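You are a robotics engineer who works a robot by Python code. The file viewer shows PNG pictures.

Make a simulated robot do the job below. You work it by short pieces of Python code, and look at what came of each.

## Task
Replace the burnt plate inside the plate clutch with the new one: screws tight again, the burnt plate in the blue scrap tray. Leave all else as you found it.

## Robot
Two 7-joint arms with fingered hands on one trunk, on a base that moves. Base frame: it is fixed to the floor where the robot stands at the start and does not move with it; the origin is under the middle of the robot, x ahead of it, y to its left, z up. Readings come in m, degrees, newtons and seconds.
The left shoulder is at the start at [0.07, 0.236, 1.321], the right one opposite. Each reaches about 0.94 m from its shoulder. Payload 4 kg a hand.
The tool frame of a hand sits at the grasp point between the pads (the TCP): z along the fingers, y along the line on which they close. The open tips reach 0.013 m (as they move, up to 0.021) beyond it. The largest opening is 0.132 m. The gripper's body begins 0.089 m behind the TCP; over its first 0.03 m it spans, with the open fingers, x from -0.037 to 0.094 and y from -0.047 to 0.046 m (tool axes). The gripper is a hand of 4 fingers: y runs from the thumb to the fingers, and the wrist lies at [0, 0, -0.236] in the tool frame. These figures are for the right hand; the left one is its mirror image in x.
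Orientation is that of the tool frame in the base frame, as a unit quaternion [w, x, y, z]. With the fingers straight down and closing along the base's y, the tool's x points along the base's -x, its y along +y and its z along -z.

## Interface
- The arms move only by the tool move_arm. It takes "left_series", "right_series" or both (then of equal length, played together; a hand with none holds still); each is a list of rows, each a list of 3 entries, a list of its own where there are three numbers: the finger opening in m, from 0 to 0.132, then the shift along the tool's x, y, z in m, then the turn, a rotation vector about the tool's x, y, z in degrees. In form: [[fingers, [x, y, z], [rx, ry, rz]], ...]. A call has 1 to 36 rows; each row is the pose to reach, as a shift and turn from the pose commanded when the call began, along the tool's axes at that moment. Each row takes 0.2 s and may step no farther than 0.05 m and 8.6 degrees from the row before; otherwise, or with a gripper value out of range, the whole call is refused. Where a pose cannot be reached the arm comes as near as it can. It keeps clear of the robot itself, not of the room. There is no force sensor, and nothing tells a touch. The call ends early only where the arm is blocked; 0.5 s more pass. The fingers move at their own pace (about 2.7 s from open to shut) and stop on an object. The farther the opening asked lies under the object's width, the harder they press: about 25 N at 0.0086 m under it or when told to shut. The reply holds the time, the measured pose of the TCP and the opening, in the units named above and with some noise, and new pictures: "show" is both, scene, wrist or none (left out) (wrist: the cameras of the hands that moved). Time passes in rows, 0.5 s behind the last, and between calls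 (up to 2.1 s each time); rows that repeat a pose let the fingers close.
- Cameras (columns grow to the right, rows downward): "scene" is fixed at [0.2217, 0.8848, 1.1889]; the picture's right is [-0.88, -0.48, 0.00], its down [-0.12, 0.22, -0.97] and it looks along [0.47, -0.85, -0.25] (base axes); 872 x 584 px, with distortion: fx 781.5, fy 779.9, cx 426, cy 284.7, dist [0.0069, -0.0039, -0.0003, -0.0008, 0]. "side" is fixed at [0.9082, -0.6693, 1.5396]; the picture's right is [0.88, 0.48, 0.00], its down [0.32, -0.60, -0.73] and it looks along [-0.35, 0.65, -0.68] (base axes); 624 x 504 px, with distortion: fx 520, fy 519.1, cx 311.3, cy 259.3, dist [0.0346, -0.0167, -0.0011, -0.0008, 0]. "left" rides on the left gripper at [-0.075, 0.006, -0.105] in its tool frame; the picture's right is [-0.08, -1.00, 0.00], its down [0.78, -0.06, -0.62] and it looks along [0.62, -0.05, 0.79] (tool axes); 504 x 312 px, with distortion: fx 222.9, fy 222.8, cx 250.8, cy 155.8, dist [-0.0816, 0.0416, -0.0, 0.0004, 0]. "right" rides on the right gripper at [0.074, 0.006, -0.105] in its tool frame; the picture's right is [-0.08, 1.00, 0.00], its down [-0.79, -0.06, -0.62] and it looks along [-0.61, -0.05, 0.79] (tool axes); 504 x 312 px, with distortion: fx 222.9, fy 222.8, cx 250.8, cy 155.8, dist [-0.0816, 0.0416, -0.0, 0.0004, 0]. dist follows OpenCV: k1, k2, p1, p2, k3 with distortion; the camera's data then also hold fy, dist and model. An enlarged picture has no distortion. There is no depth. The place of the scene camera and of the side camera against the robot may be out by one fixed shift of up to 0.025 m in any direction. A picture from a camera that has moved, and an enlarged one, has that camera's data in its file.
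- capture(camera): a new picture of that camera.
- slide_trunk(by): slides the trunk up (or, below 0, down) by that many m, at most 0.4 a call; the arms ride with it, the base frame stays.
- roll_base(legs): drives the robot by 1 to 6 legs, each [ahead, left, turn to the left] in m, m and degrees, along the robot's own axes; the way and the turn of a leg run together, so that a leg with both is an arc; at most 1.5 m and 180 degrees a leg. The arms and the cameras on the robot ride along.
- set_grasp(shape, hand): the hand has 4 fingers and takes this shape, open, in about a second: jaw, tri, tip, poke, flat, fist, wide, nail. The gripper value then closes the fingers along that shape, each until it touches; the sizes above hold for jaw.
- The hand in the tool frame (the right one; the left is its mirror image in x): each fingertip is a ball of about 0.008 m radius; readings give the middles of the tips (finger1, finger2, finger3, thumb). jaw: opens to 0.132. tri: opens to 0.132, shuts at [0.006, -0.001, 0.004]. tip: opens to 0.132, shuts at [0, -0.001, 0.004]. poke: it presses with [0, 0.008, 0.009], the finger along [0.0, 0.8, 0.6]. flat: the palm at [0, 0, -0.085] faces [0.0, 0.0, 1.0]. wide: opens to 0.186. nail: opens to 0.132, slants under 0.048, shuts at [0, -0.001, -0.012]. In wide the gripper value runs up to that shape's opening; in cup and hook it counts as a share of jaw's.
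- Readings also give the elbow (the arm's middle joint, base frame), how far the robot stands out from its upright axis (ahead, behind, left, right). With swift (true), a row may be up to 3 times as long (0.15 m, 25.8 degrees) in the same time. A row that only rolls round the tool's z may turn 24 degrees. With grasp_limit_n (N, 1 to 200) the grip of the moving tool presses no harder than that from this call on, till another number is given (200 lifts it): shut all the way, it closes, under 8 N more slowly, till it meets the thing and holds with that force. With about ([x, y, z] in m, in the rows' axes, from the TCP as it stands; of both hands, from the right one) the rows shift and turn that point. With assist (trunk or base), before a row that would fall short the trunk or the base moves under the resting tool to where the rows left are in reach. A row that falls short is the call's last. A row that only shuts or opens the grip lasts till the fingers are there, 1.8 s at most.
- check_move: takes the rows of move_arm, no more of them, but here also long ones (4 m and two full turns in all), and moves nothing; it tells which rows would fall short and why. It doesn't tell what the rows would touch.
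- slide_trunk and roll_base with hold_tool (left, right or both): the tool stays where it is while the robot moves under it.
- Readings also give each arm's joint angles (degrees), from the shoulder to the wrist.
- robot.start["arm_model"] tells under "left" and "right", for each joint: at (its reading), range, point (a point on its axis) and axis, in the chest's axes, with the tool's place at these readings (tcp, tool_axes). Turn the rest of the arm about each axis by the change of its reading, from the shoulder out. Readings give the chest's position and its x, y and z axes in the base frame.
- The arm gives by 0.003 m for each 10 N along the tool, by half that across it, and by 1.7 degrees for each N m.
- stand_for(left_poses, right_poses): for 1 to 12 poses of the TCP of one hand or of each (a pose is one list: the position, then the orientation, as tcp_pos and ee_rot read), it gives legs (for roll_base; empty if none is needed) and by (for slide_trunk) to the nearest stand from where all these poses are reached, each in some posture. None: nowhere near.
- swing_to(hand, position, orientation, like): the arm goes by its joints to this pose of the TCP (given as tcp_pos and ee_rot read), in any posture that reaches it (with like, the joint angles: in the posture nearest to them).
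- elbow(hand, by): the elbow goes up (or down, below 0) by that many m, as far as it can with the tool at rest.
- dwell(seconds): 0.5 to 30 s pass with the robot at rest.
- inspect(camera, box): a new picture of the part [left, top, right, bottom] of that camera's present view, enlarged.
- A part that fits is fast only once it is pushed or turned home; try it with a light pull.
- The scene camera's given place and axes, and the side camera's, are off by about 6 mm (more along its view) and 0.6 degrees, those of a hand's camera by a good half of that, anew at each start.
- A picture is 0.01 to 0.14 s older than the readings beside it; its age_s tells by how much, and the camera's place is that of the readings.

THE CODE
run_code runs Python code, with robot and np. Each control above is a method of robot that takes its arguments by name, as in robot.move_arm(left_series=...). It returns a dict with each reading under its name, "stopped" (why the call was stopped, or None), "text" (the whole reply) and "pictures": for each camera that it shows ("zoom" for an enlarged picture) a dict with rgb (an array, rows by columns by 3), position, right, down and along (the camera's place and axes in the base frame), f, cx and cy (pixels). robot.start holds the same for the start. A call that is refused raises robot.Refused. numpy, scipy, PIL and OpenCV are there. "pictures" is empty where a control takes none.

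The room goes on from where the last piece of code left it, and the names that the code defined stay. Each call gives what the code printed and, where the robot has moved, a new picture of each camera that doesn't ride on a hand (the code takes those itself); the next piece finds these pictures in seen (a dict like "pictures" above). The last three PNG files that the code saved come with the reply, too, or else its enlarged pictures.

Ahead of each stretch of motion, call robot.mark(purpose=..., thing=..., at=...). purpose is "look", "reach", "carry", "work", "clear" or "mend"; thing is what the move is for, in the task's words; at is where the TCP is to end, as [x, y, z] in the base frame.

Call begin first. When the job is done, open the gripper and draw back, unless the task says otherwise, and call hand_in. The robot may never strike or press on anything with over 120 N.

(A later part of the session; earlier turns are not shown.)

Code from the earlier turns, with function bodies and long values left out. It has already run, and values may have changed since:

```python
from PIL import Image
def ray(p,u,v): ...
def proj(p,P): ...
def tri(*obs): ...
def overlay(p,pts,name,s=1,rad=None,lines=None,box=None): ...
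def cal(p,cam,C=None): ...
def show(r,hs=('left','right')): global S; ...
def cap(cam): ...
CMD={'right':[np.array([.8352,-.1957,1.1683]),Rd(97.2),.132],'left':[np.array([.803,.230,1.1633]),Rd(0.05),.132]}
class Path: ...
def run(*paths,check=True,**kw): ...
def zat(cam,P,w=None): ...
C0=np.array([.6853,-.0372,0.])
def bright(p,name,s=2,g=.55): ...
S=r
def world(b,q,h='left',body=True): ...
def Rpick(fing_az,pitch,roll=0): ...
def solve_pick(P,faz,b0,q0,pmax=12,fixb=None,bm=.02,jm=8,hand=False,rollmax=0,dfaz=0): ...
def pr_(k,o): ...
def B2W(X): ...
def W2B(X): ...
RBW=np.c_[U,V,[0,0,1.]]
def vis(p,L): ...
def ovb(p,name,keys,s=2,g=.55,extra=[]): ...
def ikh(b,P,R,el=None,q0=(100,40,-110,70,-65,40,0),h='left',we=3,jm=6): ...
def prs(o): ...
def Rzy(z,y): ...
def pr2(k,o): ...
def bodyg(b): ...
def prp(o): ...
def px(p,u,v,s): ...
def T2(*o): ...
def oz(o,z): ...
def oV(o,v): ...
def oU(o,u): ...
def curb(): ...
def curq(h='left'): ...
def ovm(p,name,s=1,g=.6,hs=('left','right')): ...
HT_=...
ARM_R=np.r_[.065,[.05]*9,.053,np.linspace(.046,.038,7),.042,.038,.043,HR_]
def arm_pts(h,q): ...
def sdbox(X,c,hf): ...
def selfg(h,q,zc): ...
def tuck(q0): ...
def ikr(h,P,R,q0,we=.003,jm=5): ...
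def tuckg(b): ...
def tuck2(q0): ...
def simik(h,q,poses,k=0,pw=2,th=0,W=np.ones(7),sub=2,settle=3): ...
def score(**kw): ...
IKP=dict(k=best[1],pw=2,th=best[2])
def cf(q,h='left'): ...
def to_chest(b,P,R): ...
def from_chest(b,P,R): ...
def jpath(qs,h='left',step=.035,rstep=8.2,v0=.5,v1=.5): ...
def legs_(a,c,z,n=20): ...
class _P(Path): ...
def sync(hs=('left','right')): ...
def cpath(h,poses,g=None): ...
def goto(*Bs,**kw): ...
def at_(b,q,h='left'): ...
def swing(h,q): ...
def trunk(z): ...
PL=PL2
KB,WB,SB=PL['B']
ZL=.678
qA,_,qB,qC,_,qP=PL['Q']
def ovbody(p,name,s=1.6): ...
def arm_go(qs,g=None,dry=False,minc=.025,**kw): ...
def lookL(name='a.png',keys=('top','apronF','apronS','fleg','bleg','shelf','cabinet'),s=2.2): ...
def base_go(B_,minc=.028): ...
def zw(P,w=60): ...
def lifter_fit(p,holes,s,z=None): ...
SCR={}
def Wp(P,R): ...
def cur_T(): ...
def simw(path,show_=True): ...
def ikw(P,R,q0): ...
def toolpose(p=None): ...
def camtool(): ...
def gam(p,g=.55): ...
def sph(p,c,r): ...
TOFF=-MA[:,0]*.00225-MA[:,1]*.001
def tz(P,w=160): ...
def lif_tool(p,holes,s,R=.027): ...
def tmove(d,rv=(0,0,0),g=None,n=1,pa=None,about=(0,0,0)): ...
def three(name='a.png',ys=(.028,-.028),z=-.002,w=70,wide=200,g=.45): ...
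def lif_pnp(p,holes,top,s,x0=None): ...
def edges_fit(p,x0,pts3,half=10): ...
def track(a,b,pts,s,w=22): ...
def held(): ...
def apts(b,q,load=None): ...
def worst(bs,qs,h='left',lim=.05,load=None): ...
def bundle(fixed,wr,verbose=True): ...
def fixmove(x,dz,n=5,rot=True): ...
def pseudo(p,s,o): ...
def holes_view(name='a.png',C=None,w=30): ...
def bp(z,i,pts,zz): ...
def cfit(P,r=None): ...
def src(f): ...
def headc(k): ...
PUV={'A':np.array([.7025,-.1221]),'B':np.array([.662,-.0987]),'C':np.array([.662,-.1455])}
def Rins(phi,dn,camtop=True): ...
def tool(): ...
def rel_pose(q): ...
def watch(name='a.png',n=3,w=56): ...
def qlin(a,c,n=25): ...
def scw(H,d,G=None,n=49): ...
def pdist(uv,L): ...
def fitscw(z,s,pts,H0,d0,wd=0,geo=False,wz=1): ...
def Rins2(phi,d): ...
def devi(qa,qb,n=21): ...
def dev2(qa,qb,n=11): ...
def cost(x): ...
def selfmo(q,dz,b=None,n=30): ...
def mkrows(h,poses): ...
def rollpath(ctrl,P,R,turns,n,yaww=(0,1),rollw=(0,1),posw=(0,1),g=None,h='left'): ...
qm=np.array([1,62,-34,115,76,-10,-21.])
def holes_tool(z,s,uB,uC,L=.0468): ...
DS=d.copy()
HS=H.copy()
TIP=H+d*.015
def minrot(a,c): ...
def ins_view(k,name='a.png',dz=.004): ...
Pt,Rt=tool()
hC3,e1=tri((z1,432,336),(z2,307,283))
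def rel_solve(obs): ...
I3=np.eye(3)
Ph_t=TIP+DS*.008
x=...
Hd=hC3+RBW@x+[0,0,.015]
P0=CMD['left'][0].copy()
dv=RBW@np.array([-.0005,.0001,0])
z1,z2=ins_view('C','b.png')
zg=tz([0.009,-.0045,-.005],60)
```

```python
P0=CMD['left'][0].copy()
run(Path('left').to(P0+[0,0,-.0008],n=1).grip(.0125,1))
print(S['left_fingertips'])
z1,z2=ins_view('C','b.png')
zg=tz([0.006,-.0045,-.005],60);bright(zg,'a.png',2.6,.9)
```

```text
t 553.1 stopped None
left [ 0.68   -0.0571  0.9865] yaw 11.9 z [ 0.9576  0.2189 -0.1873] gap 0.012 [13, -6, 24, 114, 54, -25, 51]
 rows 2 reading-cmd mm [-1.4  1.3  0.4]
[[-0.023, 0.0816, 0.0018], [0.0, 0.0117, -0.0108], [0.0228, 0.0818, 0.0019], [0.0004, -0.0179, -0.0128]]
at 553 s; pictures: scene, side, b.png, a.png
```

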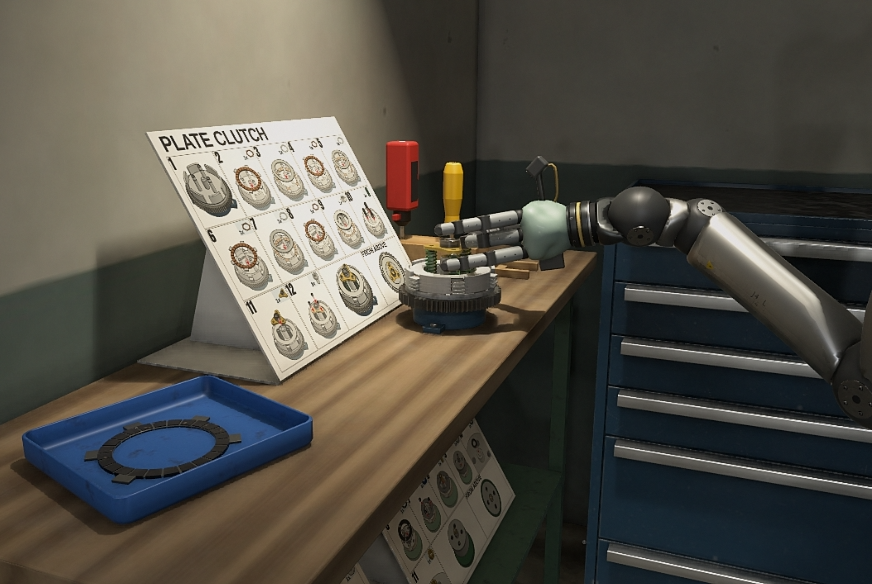

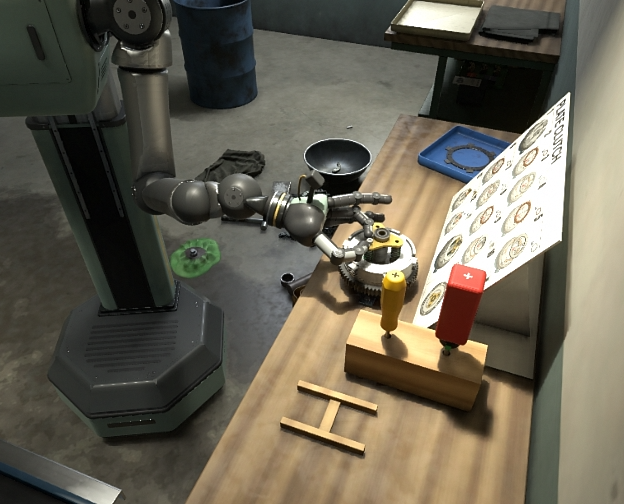

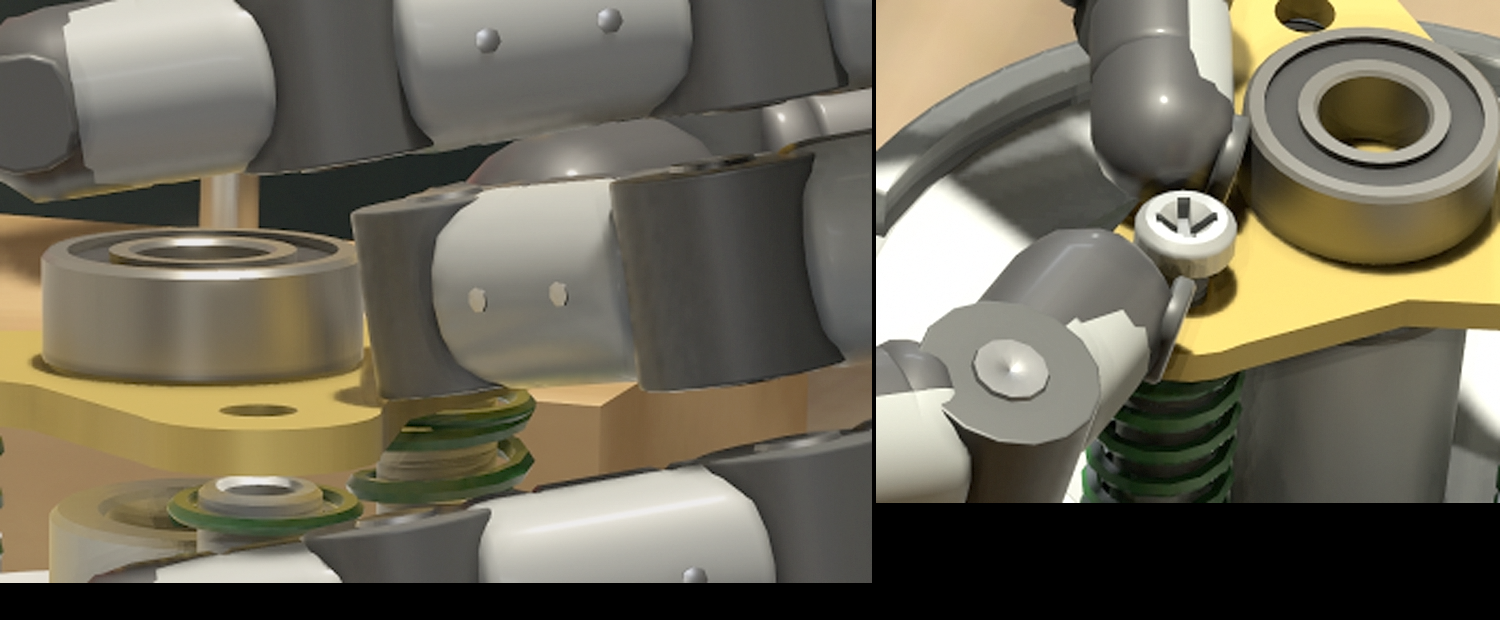

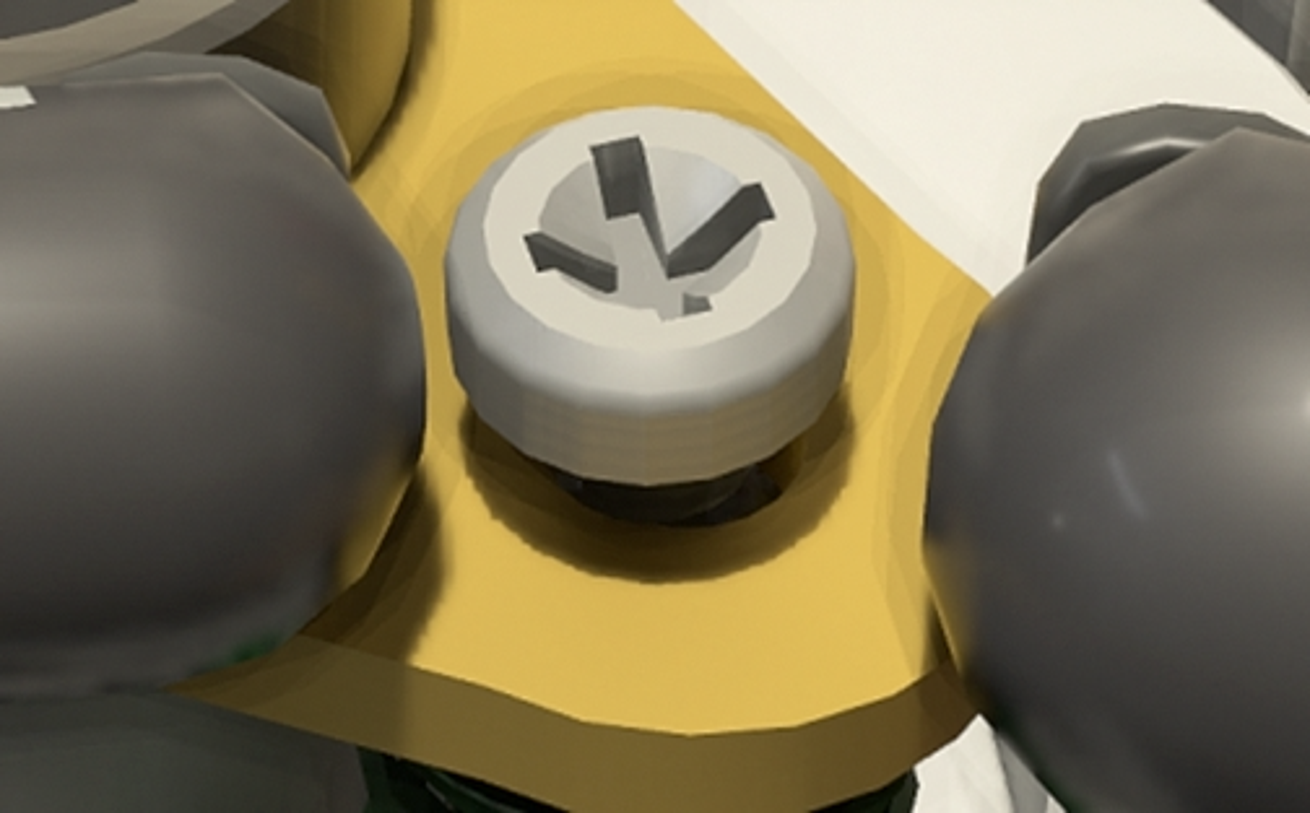

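```python
robot.mark(purpose='clear',thing='screw in the lifter plate',at=(CMD['left'][0]+[0,0,.02]).tolist())
P0=CMD['left'][0].copy();pa=Path('left')
for dz in (.0005,.0012,.0025,.006,.012,.02): pa.to(P0+[0,0,dz],n=1)
run(pa)
z1=zat('scene',np.r_[C0[:2],.981]);z2=zat('side',np.r_[C0[:2],.981]);bright(z1,'b.png',1.4,.6);bright(z2,'c.png',1.8,.7)
Pt,Rt=tool();hC=Rt.T@(B2W(np.r_[PUV['C'],.981])[0]-Pt);hB=Rt.T@(B2W(np.r_[PUV['B'],.981])[0]-Pt)
zh=tz((hB+hC)/2+[0,0,.002],130);bright(zh,'a.png',2.8,1)
```

```text
t 554.8 stopped None
left [ 0.6804 -0.0582  1.0057] yaw 11.8 z [ 0.9577  0.2164 -0.1899] gap 0.0126 [15, -6, 24, 116, 56, -27, 47]
 rows 6 reading-cmd mm [-1.   0.2 -0.4]
at 555 s; pictures: scene, side, b.png, c.png, a.png
```

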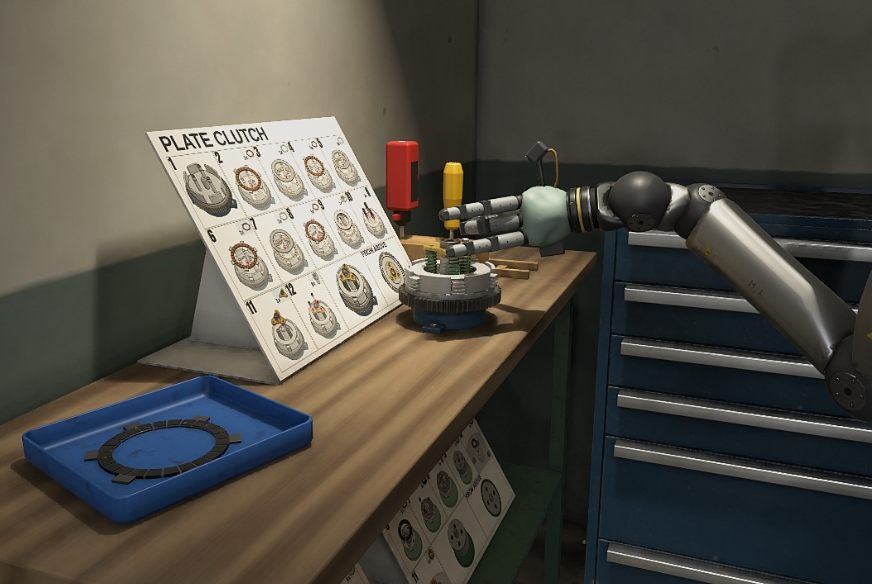

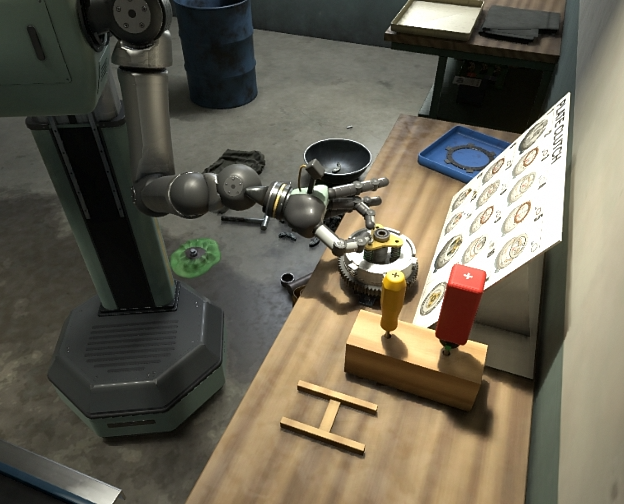

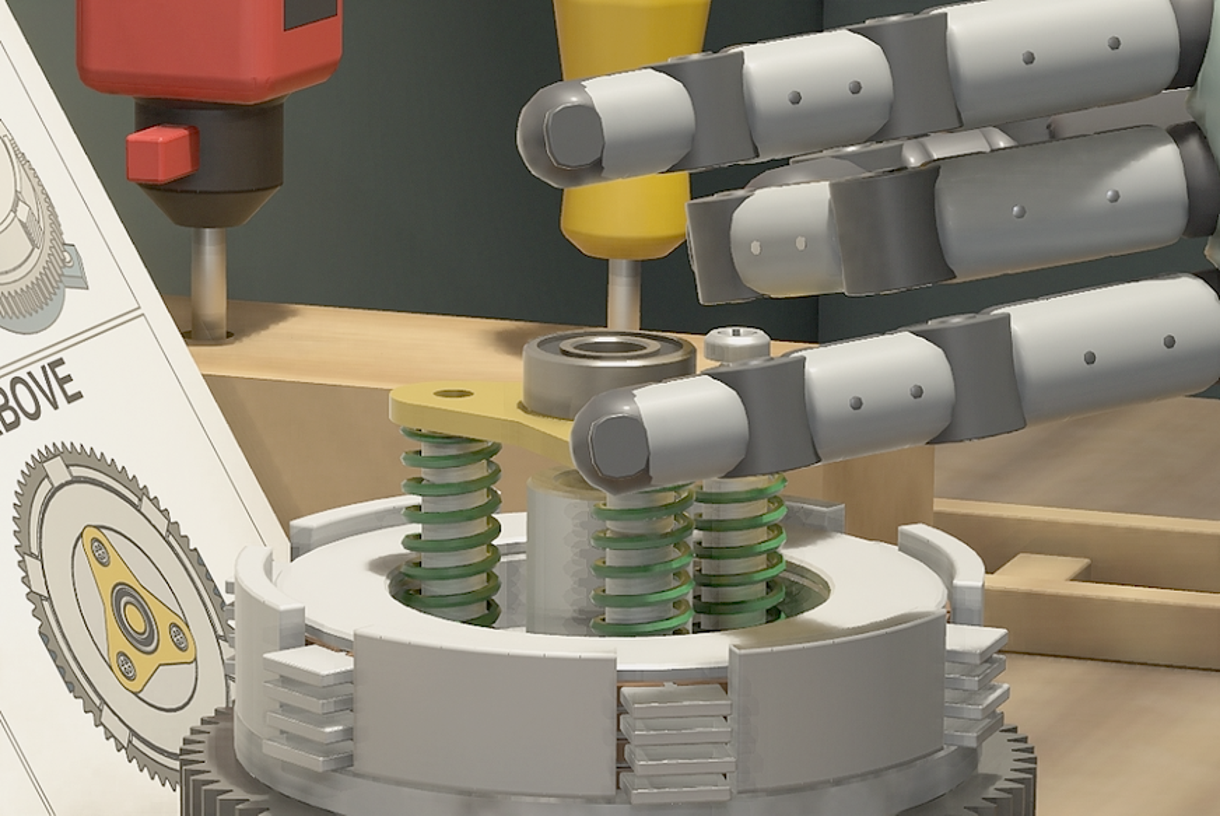

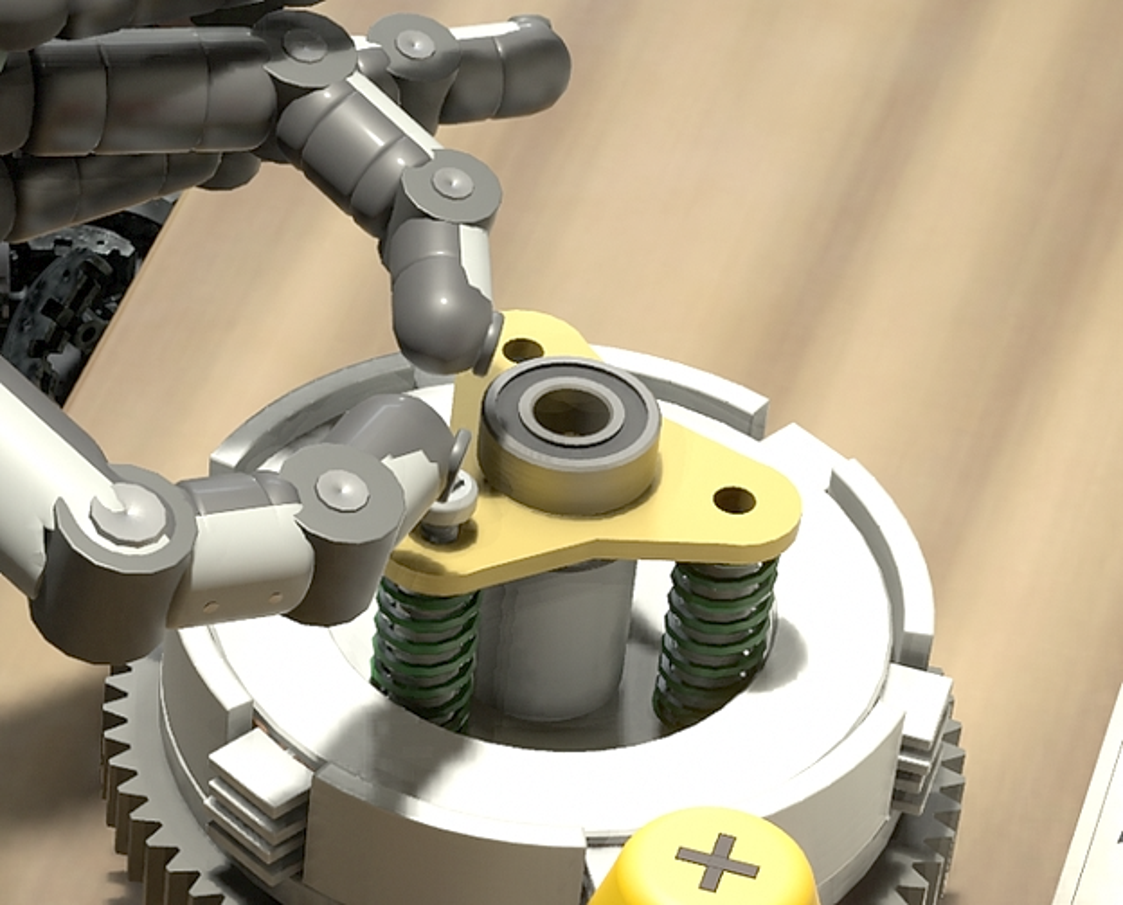

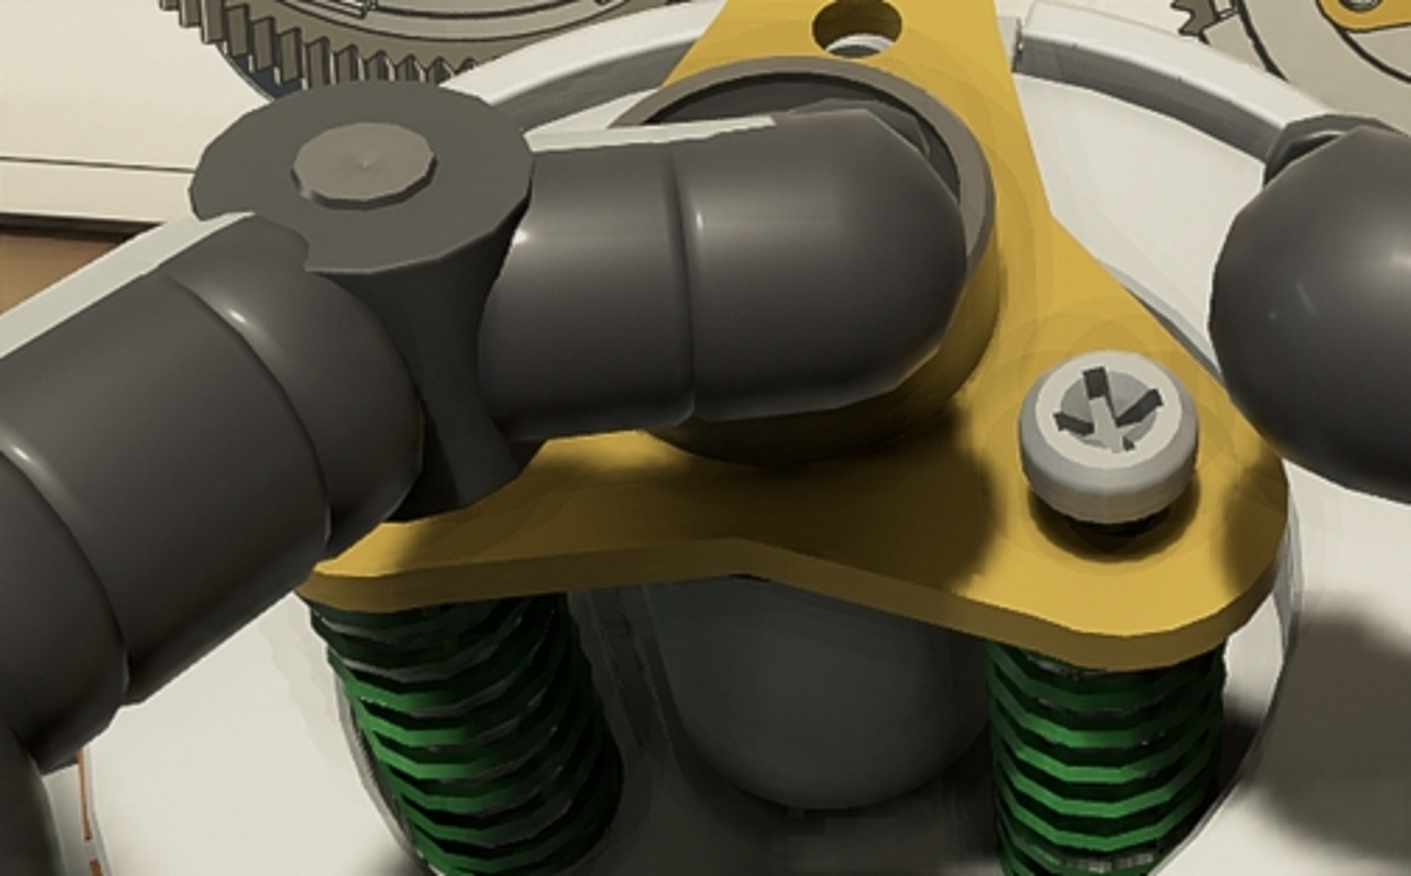

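```python
LOAD=0.
b=curb();qc=curq()
for mids in ([[30,-10,22,124,71,-29,18],qm],[[36,-12,22,126,74,-29,10],[1,62,-34,115,76,-10,-21]]):
    ps=jpath([qc]+mids+[[92,83,-88,115,-9,19,-101]],step=.04,rstep=11,v0=.4,v1=.4);Q=simik('left',qc,ps,**IKP)
    print(len(ps),Q[::5].round().astype(int).tolist(),Q[-1].round(),worst([b]*99,Q[4:]));print('  ',[world(b,q,body=False)[2].round(3).tolist() for q in Q[:8:2]])
    print('  ',robot.check_move(left_series=mkrows('left',cpath('left',ps).p)[:36])['text'][:300].split('left fingertips')[0])
for fa,P in ((-30,(.629,-1.028)),(-45,(.634,-1.032))):
    for pt in (-15,-22,-30):
        o=solve_pick(np.r_[P,0.],fa,np.r_[SB[:3],.64],qP,pmax=(pt,pt),rollmax=0);pr_('s1',o)
```

```text
34 [[17, -6, 23, 117, 58, -27, 43], [22, -1, 17, 119, 60, -23, 22], [23, 9, 5, 120, 53, -15, -1], [24, 25, -9, 119, 40, -7, -26], [28, 44, -21, 117, 23, 1, -51], [35, 62, -30, 116, 6, 8, -75], [43, 75, -36, 115, -12, 15, -96]] [  47.   79.  -36.  115.  -20.   18. -105.] 
   [[0.663, -0.141, 1.02], [0.662, -0.145, 1.056], [0.663, -0.153, 1.101], [0.659, -0.168, 1.154]]
   every row is in reach

34 [[17, -6, 23, 117, 58, -27, 43], [24, -2, 17, 120, 62, -24, 21], [26, 8, 6, 121, 55, -16, -2], [26, 24, -9, 120, 41, -7, -27], [29, 43, -21, 118, 25, 1, -52], [35, 62, -31, 116, 7, 8, -75], [43, 75, -36, 115, -12, 15, -96]] [  47.   79.  -37.  115.  -20.   18. -105.] 
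   [[0.663, -0.142, 1.02], [0.661, -0.146, 1.056], [0.66, -0.152, 1.103], [0.657, -0.163, 1.157]]
   every row is in reach

s1 fa -30 [  0.4    -0.333 -93.418   0.566] [  78   23 -130   51  -31   13 -164] p -15 ro -0 m 17 e 0.0 fing-sidewall:9 ua-fleg:16 ua-poster:16 thumb-cabinet:18 col-top:19 base-handles:20 cam-sidewall:26 cam-cabinet:35 sh-poster:36
s1 fa -30 [  0.4    -0.333 -93.411   0.6  ] [  73   26 -131   52  -20    9 -164] p -22 ro -0 m 25 e 0.0 fing-sidewall:11 col-top:20 base-handles:20 thumb-cabinet:20 ua-fleg:25 ua-poster:25
s1 fa -30 [  0.398  -0.332 -94.092   0.625] [  68   28 -132   51   -6    5 -164] p -30 ro -0 m 30 e 0.0 fing-sidewall:13 col-top:20 base-handles:20 thumb-cabinet:23 ua-fleg:30 ua-poster:30
s1 fa -45 [  0.412  -0.343 -88.361   0.525] [  92   18 -139   64  -26   18 -164] p -15 ro -0 m -8 e 69.1 thumb-cabinet:-10 ua-poster:-7 cam-cabinet:-7 fing-sidewall:-5 sh-poster:0 base-handles:12 palm-cabinet:13 col-top:20 chest-shelf:20 ua-fleg:32 cam-sidewall:36
s1 fa -45 [   0.295   -0.218 -124.81     0.571] [  48   55 -129   16   11   46 -160] p -22 ro -0 m -22 e 0.0 ua-fleg:-22 ua-cabinet:-22 el-cabinet:-21 ua-handles:-15 fing-sidewall:-11 el-fleg:-8 fa-cabinet:-2 ua-shelf:11 el-handles:12 fa-fleg:22 el-shelf:22 thumb-cabinet:37
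s1 fa -45 [  0.384  -0.283 -98.533   0.618] [  58   22 -139   16    6   35 -164] p -30 ro 0 m -10 e 0.0 ua-fleg:-10 fing-sidewall:-9 el-fleg:-7 el-shelf:2 ua-shelf:7 col-top:20 fa-fleg:20 ua-poster:33 fa-shelf:36 thumb-cabinet:39
at 555 s; pictures: scene, side
```

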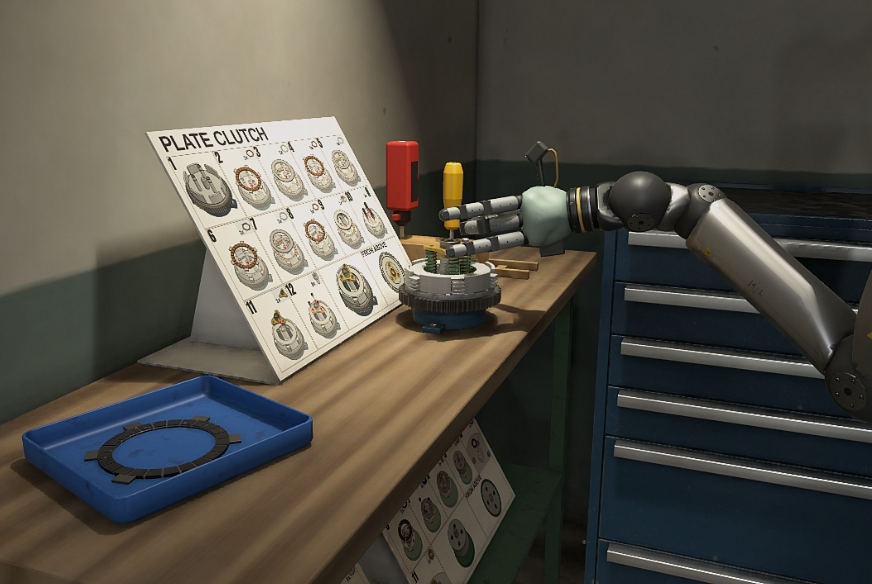

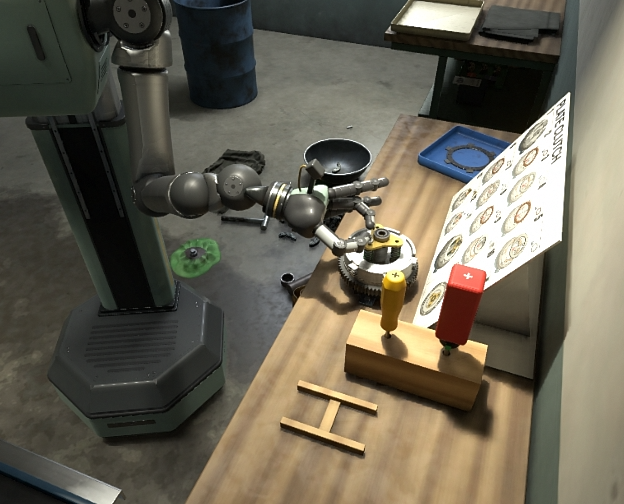

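```python
wz=tz([0,-.04,-.03],250);bright(wz,'a.png',2.6,.8)
wt=dict(cal(cap('left'),'left'));P0_,R_=camtool();wt['position']=R_.T@(wt['position']-P0_)+TOFF
for k in('right','down','along'): wt[k]=R_.T@wt[k]
def onx(p,u,v,x): o,r=ray(p,u,v);return o+r*(x-o[0])/r[0]
for g,L in (('.023',[(835,425),(720,335),(376,317),(92,325),(70,237)]),('.004',[(822,413),(688,335),(425,317),(160,306),(185,219)])):
    print(g,[(onx(*px(wt,u,v,2.2),x)*1000).round(1).tolist() for (u,v),x in zip(L,(-.012,-.0115,-.0105,-.0335,-.0335))])
```

```text
.023 [[-12.0, -52.3, -46.5], [-11.5, -37.5, -19.9], [-10.5, 38.7, -20.2], [-33.5, 62.6, -56.8], [-33.5, 82.2, -34.4]]
.004 [[-12.0, -51.0, -43.5], [-11.5, -29.9, -20.7], [-10.5, 28.3, -19.0], [-33.5, 57.0, -51.7], [-33.5, 69.1, -25.0]]
at 555 s; pictures: a.png
```

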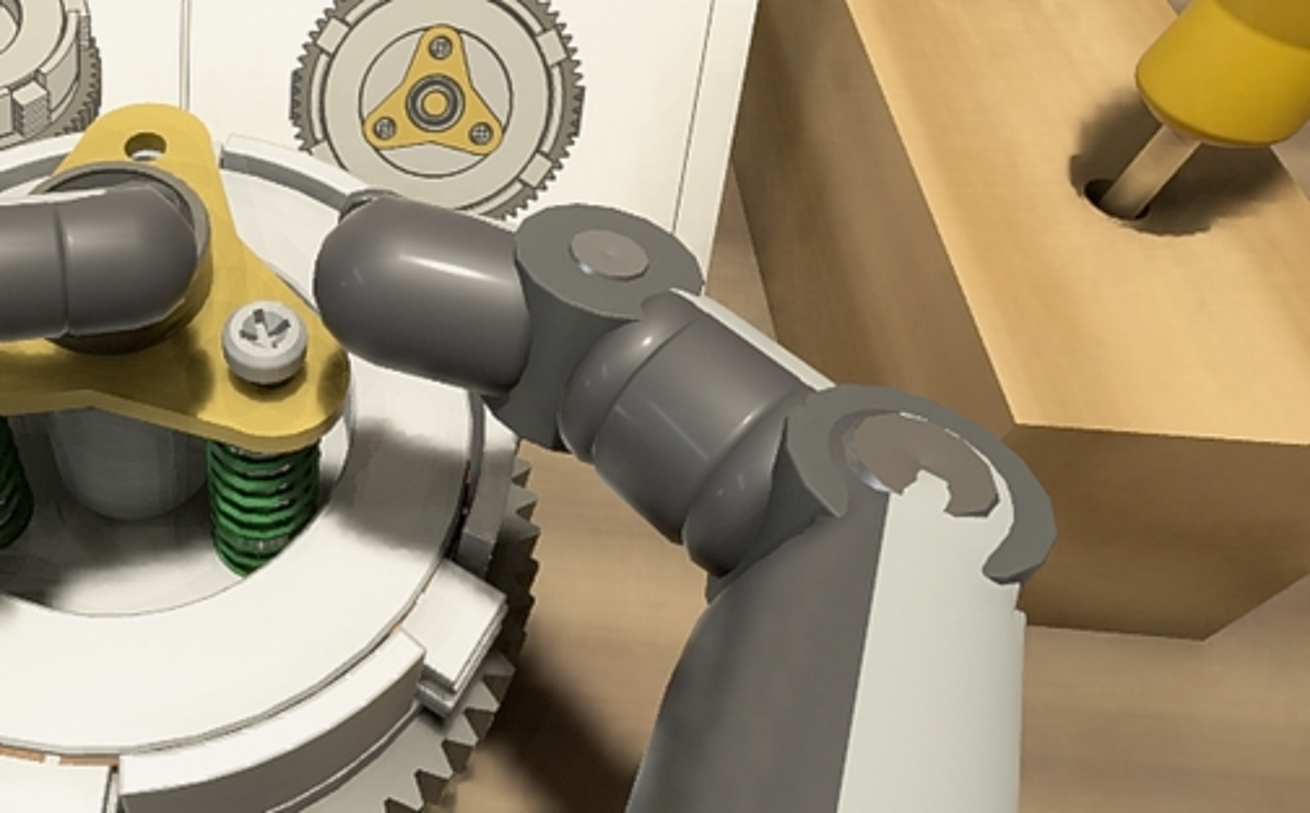

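```python
HT_[15]=[0,-.053,-.046];HT_[16]=[0,-.041,-.02];ARM_R[21+15]=.013;ARM_R[21+16]=.011
_Rp=Rpick
for ro in (-5,):
  for pt in (-24,-30,-36):
    Rpick=lambda fa,p,r=0:_Rp(fa,p,ro)
    o=solve_pick(np.r_[.6255,-1.0275,0.002],-19,np.r_[SB[:3],.63],[68,28,-132,51,-6,5,-160],pmax=(pt,pt));pr_('s1 ro %d'%ro,o)
    R_=_Rp(-19,pt,ro);print('   outer finger bottoms',[round((R_@np.array([sx*.023,.102,-.012]))[2]-.008+.002,4) for sx in(-1,1)])
Rpick=_Rp
for dn in (35,45):
  for zc in (1.15,1.25,1.33):
    b=np.r_[curb()[:3],zc];R_=Rins(0,dn,False)
    for q0_ in ([95,80,-100,100,-50,-50,-10],[15,0,22,110,60,-20,-130]):
        q,e=ikh(b,np.r_[PUV['A'],.99],R_,q0=np.array(q0_,float));print(dn,zc,q.round().astype(int),'e %.1f'%e,world(b,q,body=False)[0][10].round(2))
```

```text
s1 ro -5 fa -19 [  0.394  -0.33  -95.304   0.615] [  66   30 -114   55  -27  -10 -164] p -24 ro 0 m 28 e 0.0 thumb-cabinet:10 col-top:20 base-handles:20 ua-fleg:27 ua-poster:27 palm-cabinet:29 fing-sidewall:32 cam-cabinet:36
   outer finger bottoms [np.float64(0.0224), np.float64(0.0037)]
s1 ro -5 fa -19 [  0.393  -0.329 -95.78    0.633] [  63   32 -117   56  -16  -13 -164] p -30 ro 0 m 31 e 0.0 thumb-cabinet:11 col-top:20 base-handles:20 ua-fleg:30 ua-poster:30 palm-cabinet:32 fing-sidewall:34
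   outer finger bottoms [np.float64(0.0236), np.float64(0.0006)]
s1 ro -5 fa -19 [  0.391  -0.328 -96.345   0.642] [  60   33 -120   57   -5  -15 -164] p -36 ro -0 m 32 e 0.0 thumb-cabinet:12 col-top:20 base-handles:20 ua-fleg:32 ua-poster:32 palm-cabinet:36 fing-sidewall:37
   outer finger bottoms [np.float64(0.0244), np.float64(-0.0027)]
35 1.15 [-16 122   0 113 -67 -34  97] e 0.0 [0.43 0.12 1.32]
35 1.15 [  41    1   34  112   78  -49 -166] e 22.6 [ 0.26 -0.15  0.91]
35 1.25 [ 102   84 -112  108  -75  -57   83] e 0.0 [0.46 0.16 1.25]
35 1.25 [  32   -1   38  109   69  -51 -154] e 0.0 [ 0.23 -0.11  0.97]
35 1.33 [  79   82 -102  104  -56  -61   76] e 0.0 [0.47 0.15 1.31]
35 1.33 [  17    1   34  104   52  -51 -125] e 0.0 [ 0.21 -0.04  1.01]
45 1.15 [-13 123  -2 108 -64 -20  90] e 0.0 [0.42 0.13 1.33]
45 1.15 [  46    0   38  108   78  -46 -166] e 51.7 [ 0.27 -0.17  0.93]
45 1.25 [ 117   84 -123  104  -76  -43   80] e 0.0 [0.46 0.16 1.26]
45 1.25 [  40    0   42  104   78  -51 -166] e 13.7 [ 0.26 -0.15  1.  ]
45 1.33 [  85   83 -103  100  -63  -48   75] e 0.0 [0.47 0.15 1.32]
45 1.33 [  30    1   40   99   68  -56 -149] e 0.0 [ 0.24 -0.1   1.04]
at 555 s; pictures: none, as the robot has not moved
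```

```python
robot.mark(purpose='mend',thing='second screw lying on the floor',at=B2W(np.array([.6255,-1.0275,.003]))[0].tolist())
b=curb();qc=curq()
ps=jpath([qc,[30,-10,22,124,71,-29,18],qm,[92,83,-88,115,-9,19,-101]],step=.04,rstep=11,v0=.4,v1=.4)
pa=cpath('left',ps)
for e in pa.p[4:]: e[2]=.035
run(pa,swift=True)
print('trunk',worst([np.r_[curb()[:3],z_] for z_ in np.linspace(ZL,1.25,30)],[curq()]*99),'elbow',S['left_elbow'],S['chest position'])
bl=np.r_[curb()[:3],ZL]
for dz in (0,.03,.05,.07):
    q1=selfmo(curq(),dz)[-1] if dz else curq()
    ps=jpath([q1,PL['Q'][1],qB]);Q=simik('left',q1,ps,**IKP)
    print(dz,q1.round(),Q[-1].round(),worst([bl]*99,Q),'|',worst(legs_(bl,WB,ZL,25),[Q[-1]]*99))
```

```text
t 562.6 stopped None
left [ 0.4231 -0.3778  1.2104] yaw -79.5 z [-0.2864 -0.9531 -0.0978] gap 0.0351 [46, 79, -35, 115, -20, 18, -105]
 rows 34 reading-cmd mm [ 0.3 -1.5 -1.5]
trunk el-top:42 w5-top:46 fa-top:48 elbow [0.448, 0.1978, 1.1773] [-0.1108, 0.0014, 1.2208]
0 [  46.   79.  -35.  115.  -20.   18. -105.] [  78.   51.  -48.   54.  -32.    8. -129.] fing-poster:43 | el-poster:28 fa-poster:35 fing-poster:43 cam-poster:44 w5-apronS:45 palm-fleg:46 ua-poster:46 cam-backwall:48 thumb-apronS:48
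0.03 [  90.   83.  -86.  115.   -9.   19. -101.] [  95.   56.  -87.   57.  -12.   15. -106.] fing-poster:43 | el-poster:43 fing-poster:43 fa-poster:43 cam-poster:44 palm-fleg:46 cam-backwall:48 thumb-apronS:48 w5-apronS:49
0.05 [ 111.   83. -109.  115.   -5.   19. -100.] [ 104.   55. -108.   58.   -1.   16.  -94.] fing-poster:43 | fing-poster:43 cam-poster:44 palm-fleg:46 cam-backwall:48 thumb-apronS:48
0.07 [ 128.   81. -128.  115.   -2.   19.  -98.] [ 110.   54. -122.   58.    6.   16.  -86.] fing-poster:43 | fing-poster:43 cam-poster:44 palm-fleg:46 cam-backwall:48 fa-apronS:48 thumb-apronS:48
at 563 s; pictures: scene, side
```

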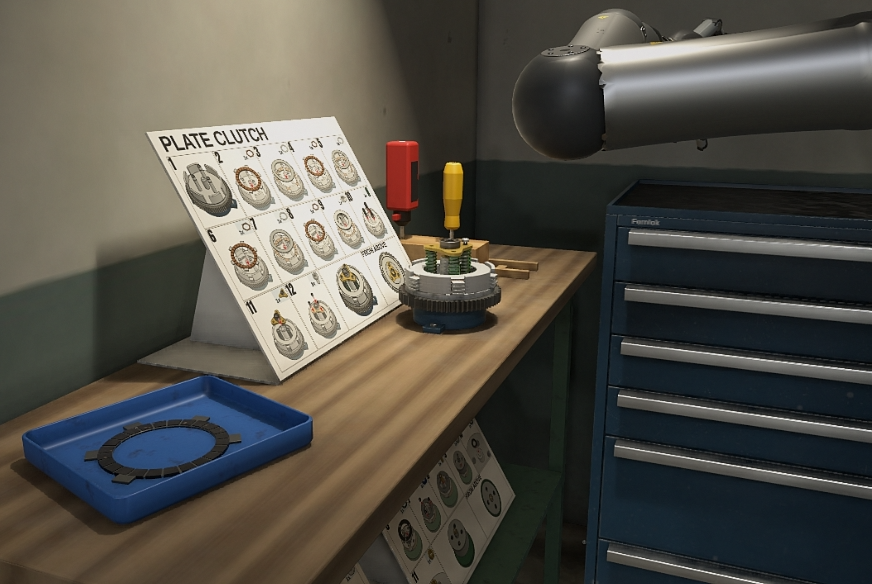

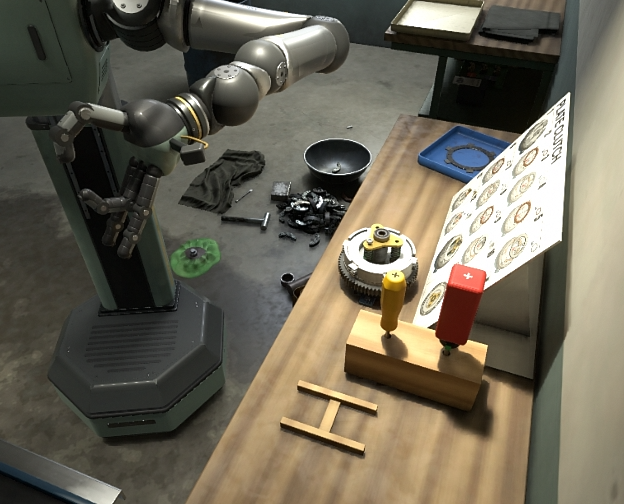

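```python
r=robot.elbow(hand='left',by=.05);show(r,['left']);print(r['left_elbow']);sync(['left'])
t_=worst([np.r_[curb()[:3],z_] for z_ in np.linspace(ZL,1.25,30)],[curq()]*99);print('trunk',t_,'| R',worst([np.r_[curb()[:3],z_] for z_ in np.linspace(ZL,1.25,30)],[curq('right')]*99,'right',load=0))
assert not t_ or int(t_.split()[0].split(':')[1])>30
REF={'scene':zat('scene',np.r_[C0[:2],.981]),'side':zat('side',np.r_[C0[:2],.981])}
bright(REF['scene'],'a.png',1.4,.6)
trunk(ZL)
Q=arm_go([PL['Q'][1],qB],dry=True)
bs=legs_(curb(),WB,ZL,25);print('L',worst(bs,[Q[-1]]*99))
```

```text
t 564.7 stopped None
left [ 0.4232 -0.3773  1.2107] yaw -79.9 z [-0.2853 -0.9536 -0.0966] gap 0.0351 [92, 83, -88, 115, -8, 19, -101]
[0.4474, 0.2071, 1.2253]
trunk el-top:41 w5-top:47 fa-top:48 | R 
t 568.7 stopped None
left [ 0.4217 -0.3748  0.9409] yaw -79.9 z [-0.2853 -0.9536 -0.0966] gap 0.0351 [94, 83, -91, 115, -8, 18, -101]
t 573.0 stopped None
left [ 0.4221 -0.3772  0.6679] yaw -80.0 z [-0.2879 -0.9527 -0.0968] gap 0.0351 [93, 83, -90, 115, -8, 19, -101]
chest [-0.1105, 0.0028, 0.6791]
rows 13 pred [  96.   56.  -91.   57.  -10.   15. -104.] fing-poster:43
L fing-poster:43 cam-poster:44 el-poster:45 fa-poster:45 palm-fleg:46 cam-backwall:48 thumb-apronS:48 w5-apronS:49
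at 573 s; pictures: scene, side, a.png
```

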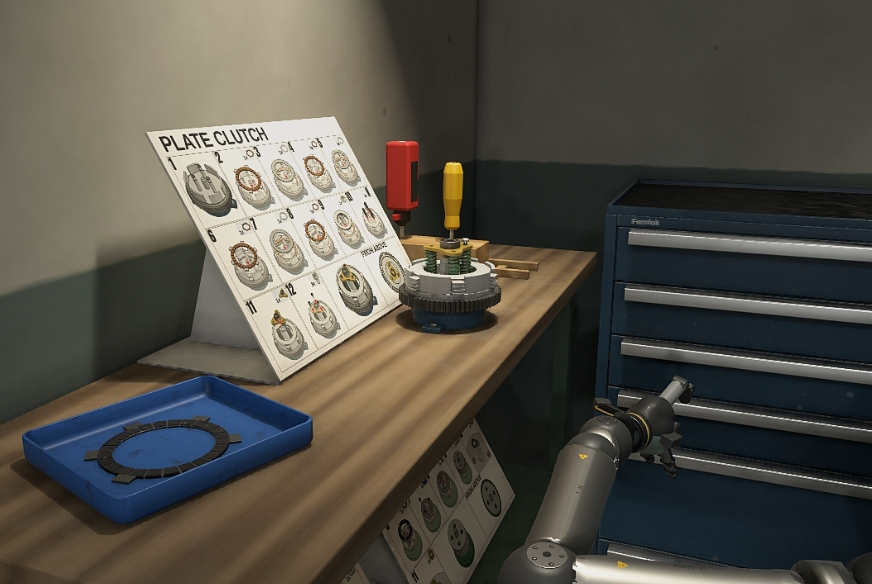

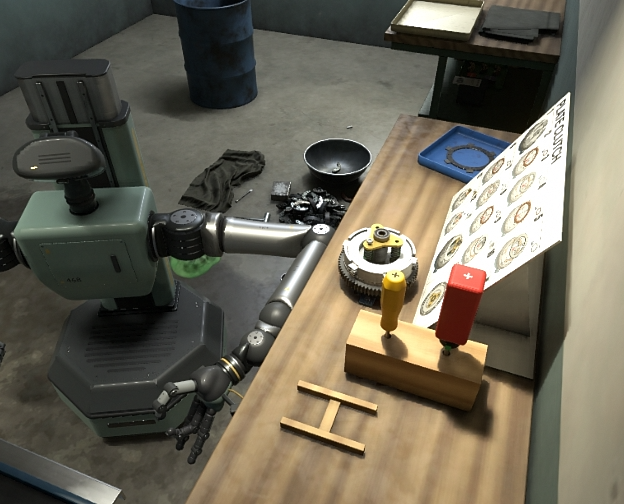

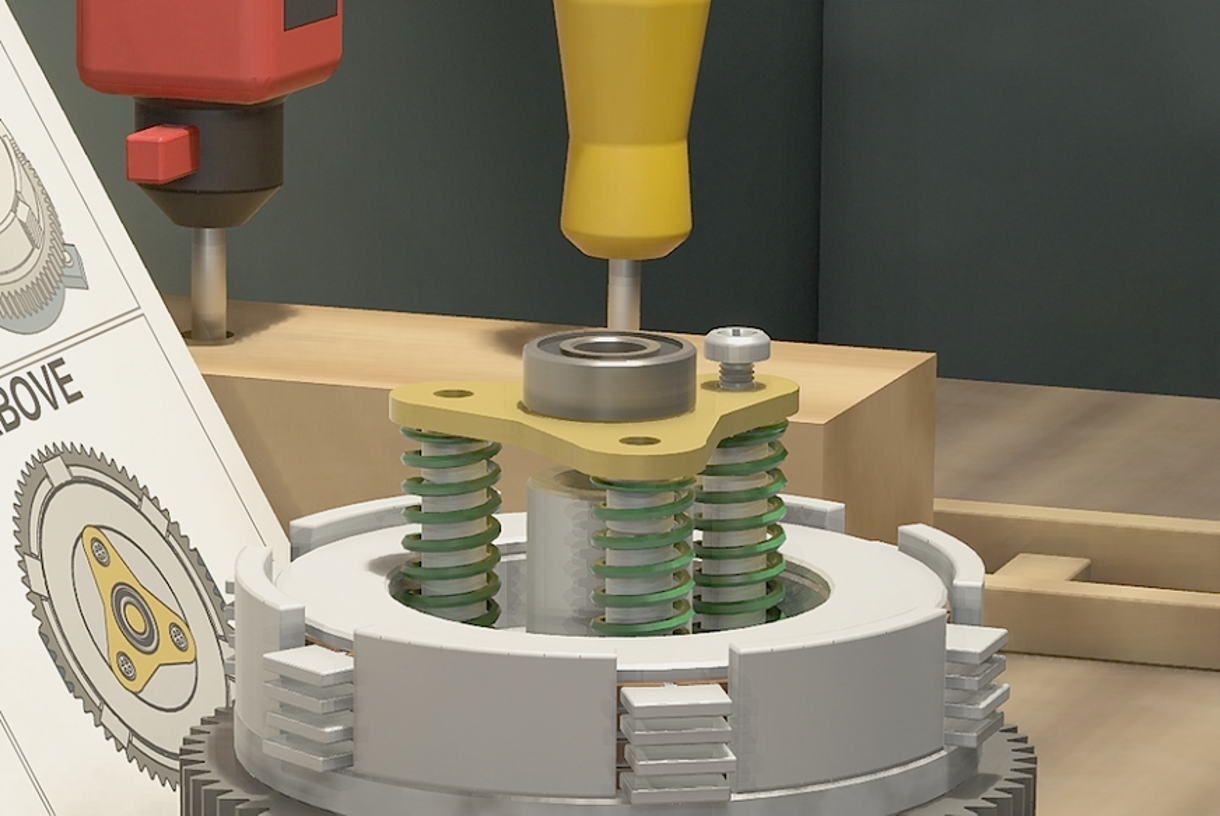

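```python
arm_go([PL['Q'][1],qB])
base_go(WB)
Q=arm_go([qC],dry=True)
S1B=(0.390,-0.327,-95.5)
bs=legs_(curb(),S1B,ZL,25);print('L',worst(bs,[Q[-1]]*99),'body',min(bodyg(b).min() for b in bs))
b1=np.r_[S1B,.635];print('lower',worst([b1],[Q[-1]]),bodyg(b1).min())
```

```text
rows 13 pred [  96.   56.  -91.   57.  -10.   15. -104.] fing-poster:43
t 576.1 stopped None
left [ 0.7586 -0.4634  0.7048] yaw -53.8 z [ 0.2947 -0.952  -0.0824] gap 0.0351 [98, 56, -93, 58, -10, 16, -103]
 rows 13 reading-cmd mm [-0.6  1.6  0.7]
 now fing-poster:45
L palm-fleg:45 fing-poster:45 el-poster:46 fa-poster:46 thumb-apronS:46 cam-poster:46 w5-apronS:48 | R  | body 0.040
t 578.7 stopped None
left [ 0.939  -0.9289  0.7061] yaw -67.3 z [ 0.0775 -0.9938 -0.0791] gap 0.0351 [98, 56, -93, 58, -10, 15, -103]
right [-0.188  -0.5017  0.2102] yaw -67.5 z [ 0.0139  0.0244 -0.9996] gap 0.0208 [85, 136, -131, 138, -55, -27, -10]
base [  0.1578  -0.3018 -76.05     0.6757] err [3.2 3.  0.2]
 now fa-poster:41 el-poster:42 cam-backwall:43 body 0.043
rows 18 pred [  95.   47. -123.   50.  -57.   35. -107.] fa-poster:42 el-poster:42 cam-backwall:45 fa-fleg:49
L ua-poster:37 el-poster:44 cam-backwall:45 ua-bleg:47 fa-fleg:49 thumb-sidewall:49 body 0.02267162077071977
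lower ua-poster:32 cam-backwall:47 ua-bleg:47 thumb-sidewall:49 0.02267162077071977
at 579 s; pictures: scene, side
```

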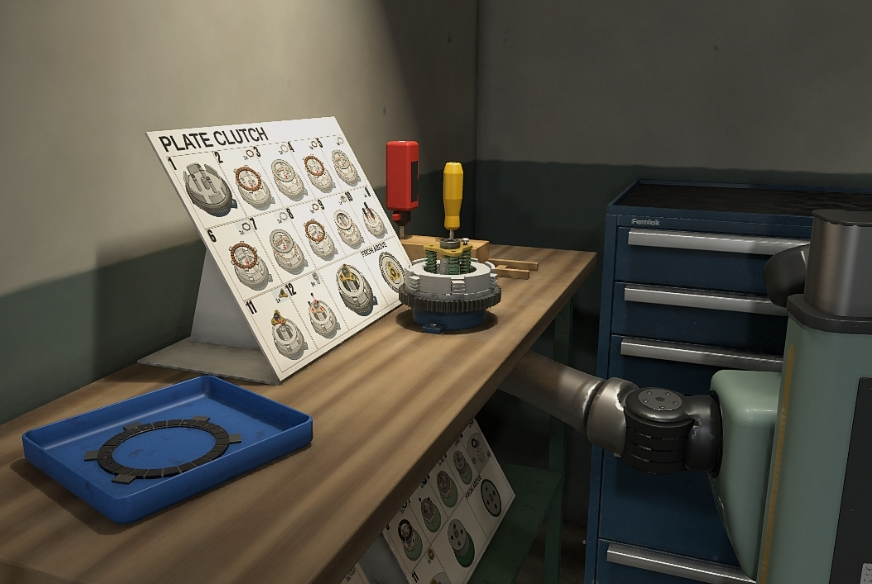

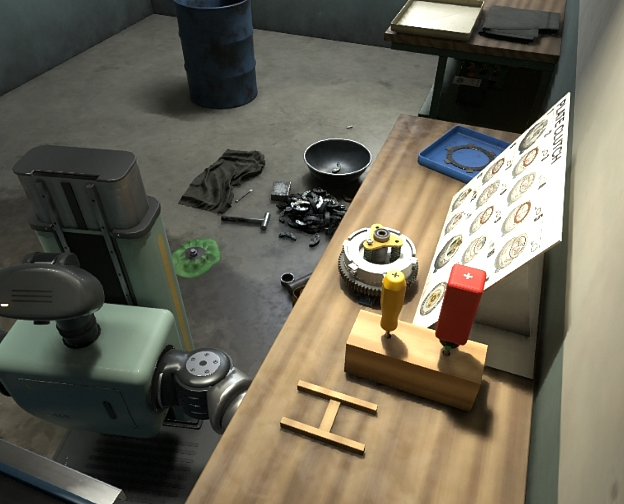

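```python
arm_go([qC])
base_go((0.389,-0.326,-95.5))
w=lookL('a.png',keys=('fleg','bleg','shelf','cabinet'))
im=Image.new('RGB',(1500,930));SV2={}
for i,k in enumerate(('s1','s3')):
    z=zw(headc(k)[0],40);SV2[k]=z;Hh=B2W(SCR[k]['H'])[0];dd=RBW@headc(k)[1];overlay(gam(z,.5),[],'t.png',1.488,lines=scw(Hh,dd));im.paste(Image.open('t.png'),(750*i,0))
z=zw(np.array([.554,-1.116,0]),60);ovb(z,'t.png',('cabinet',),s=1.488);im.paste(Image.open('t.png'),(0,465))
im.save('b.png')
```

```text
rows 18 pred [  95.   47. -123.   50.  -57.   35. -107.] fa-poster:42 el-poster:42 cam-backwall:45 fa-fleg:49
t 583.3 stopped None
left [ 0.8692 -0.7161  0.3024] yaw -7.2 z [-0.1891 -0.2262 -0.9556] gap 0.0351 [94, 47, -121, 49, -59, 34, -109]
 rows 18 reading-cmd mm [ 0.7 -0.3  0.8]
 now fa-fleg:48
L ua-poster:36 el-poster:44 cam-backwall:46 fa-fleg:48 thumb-sidewall:49 | R  | body 0.024
t 585.3 stopped None
left [ 0.9214 -0.9104  0.3026] yaw -26.4 z [-0.2542 -0.1474 -0.9559] gap 0.0351 [94, 47, -121, 49, -59, 34, -109]
right [-0.0062 -0.3578  0.2093] yaw -86.8 z [ 0.0207  0.019  -0.9996] gap 0.0208 [85, 136, -131, 138, -55, -27, -10]
base [  0.3897  -0.3267 -95.15     0.6756] err [ 0.7 -0.7  0.3]
 now cam-backwall:42 ua-poster:45 ua-bleg:46 body 0.023
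at 585 s; pictures: scene, side, a.png, t.png, b.png
```

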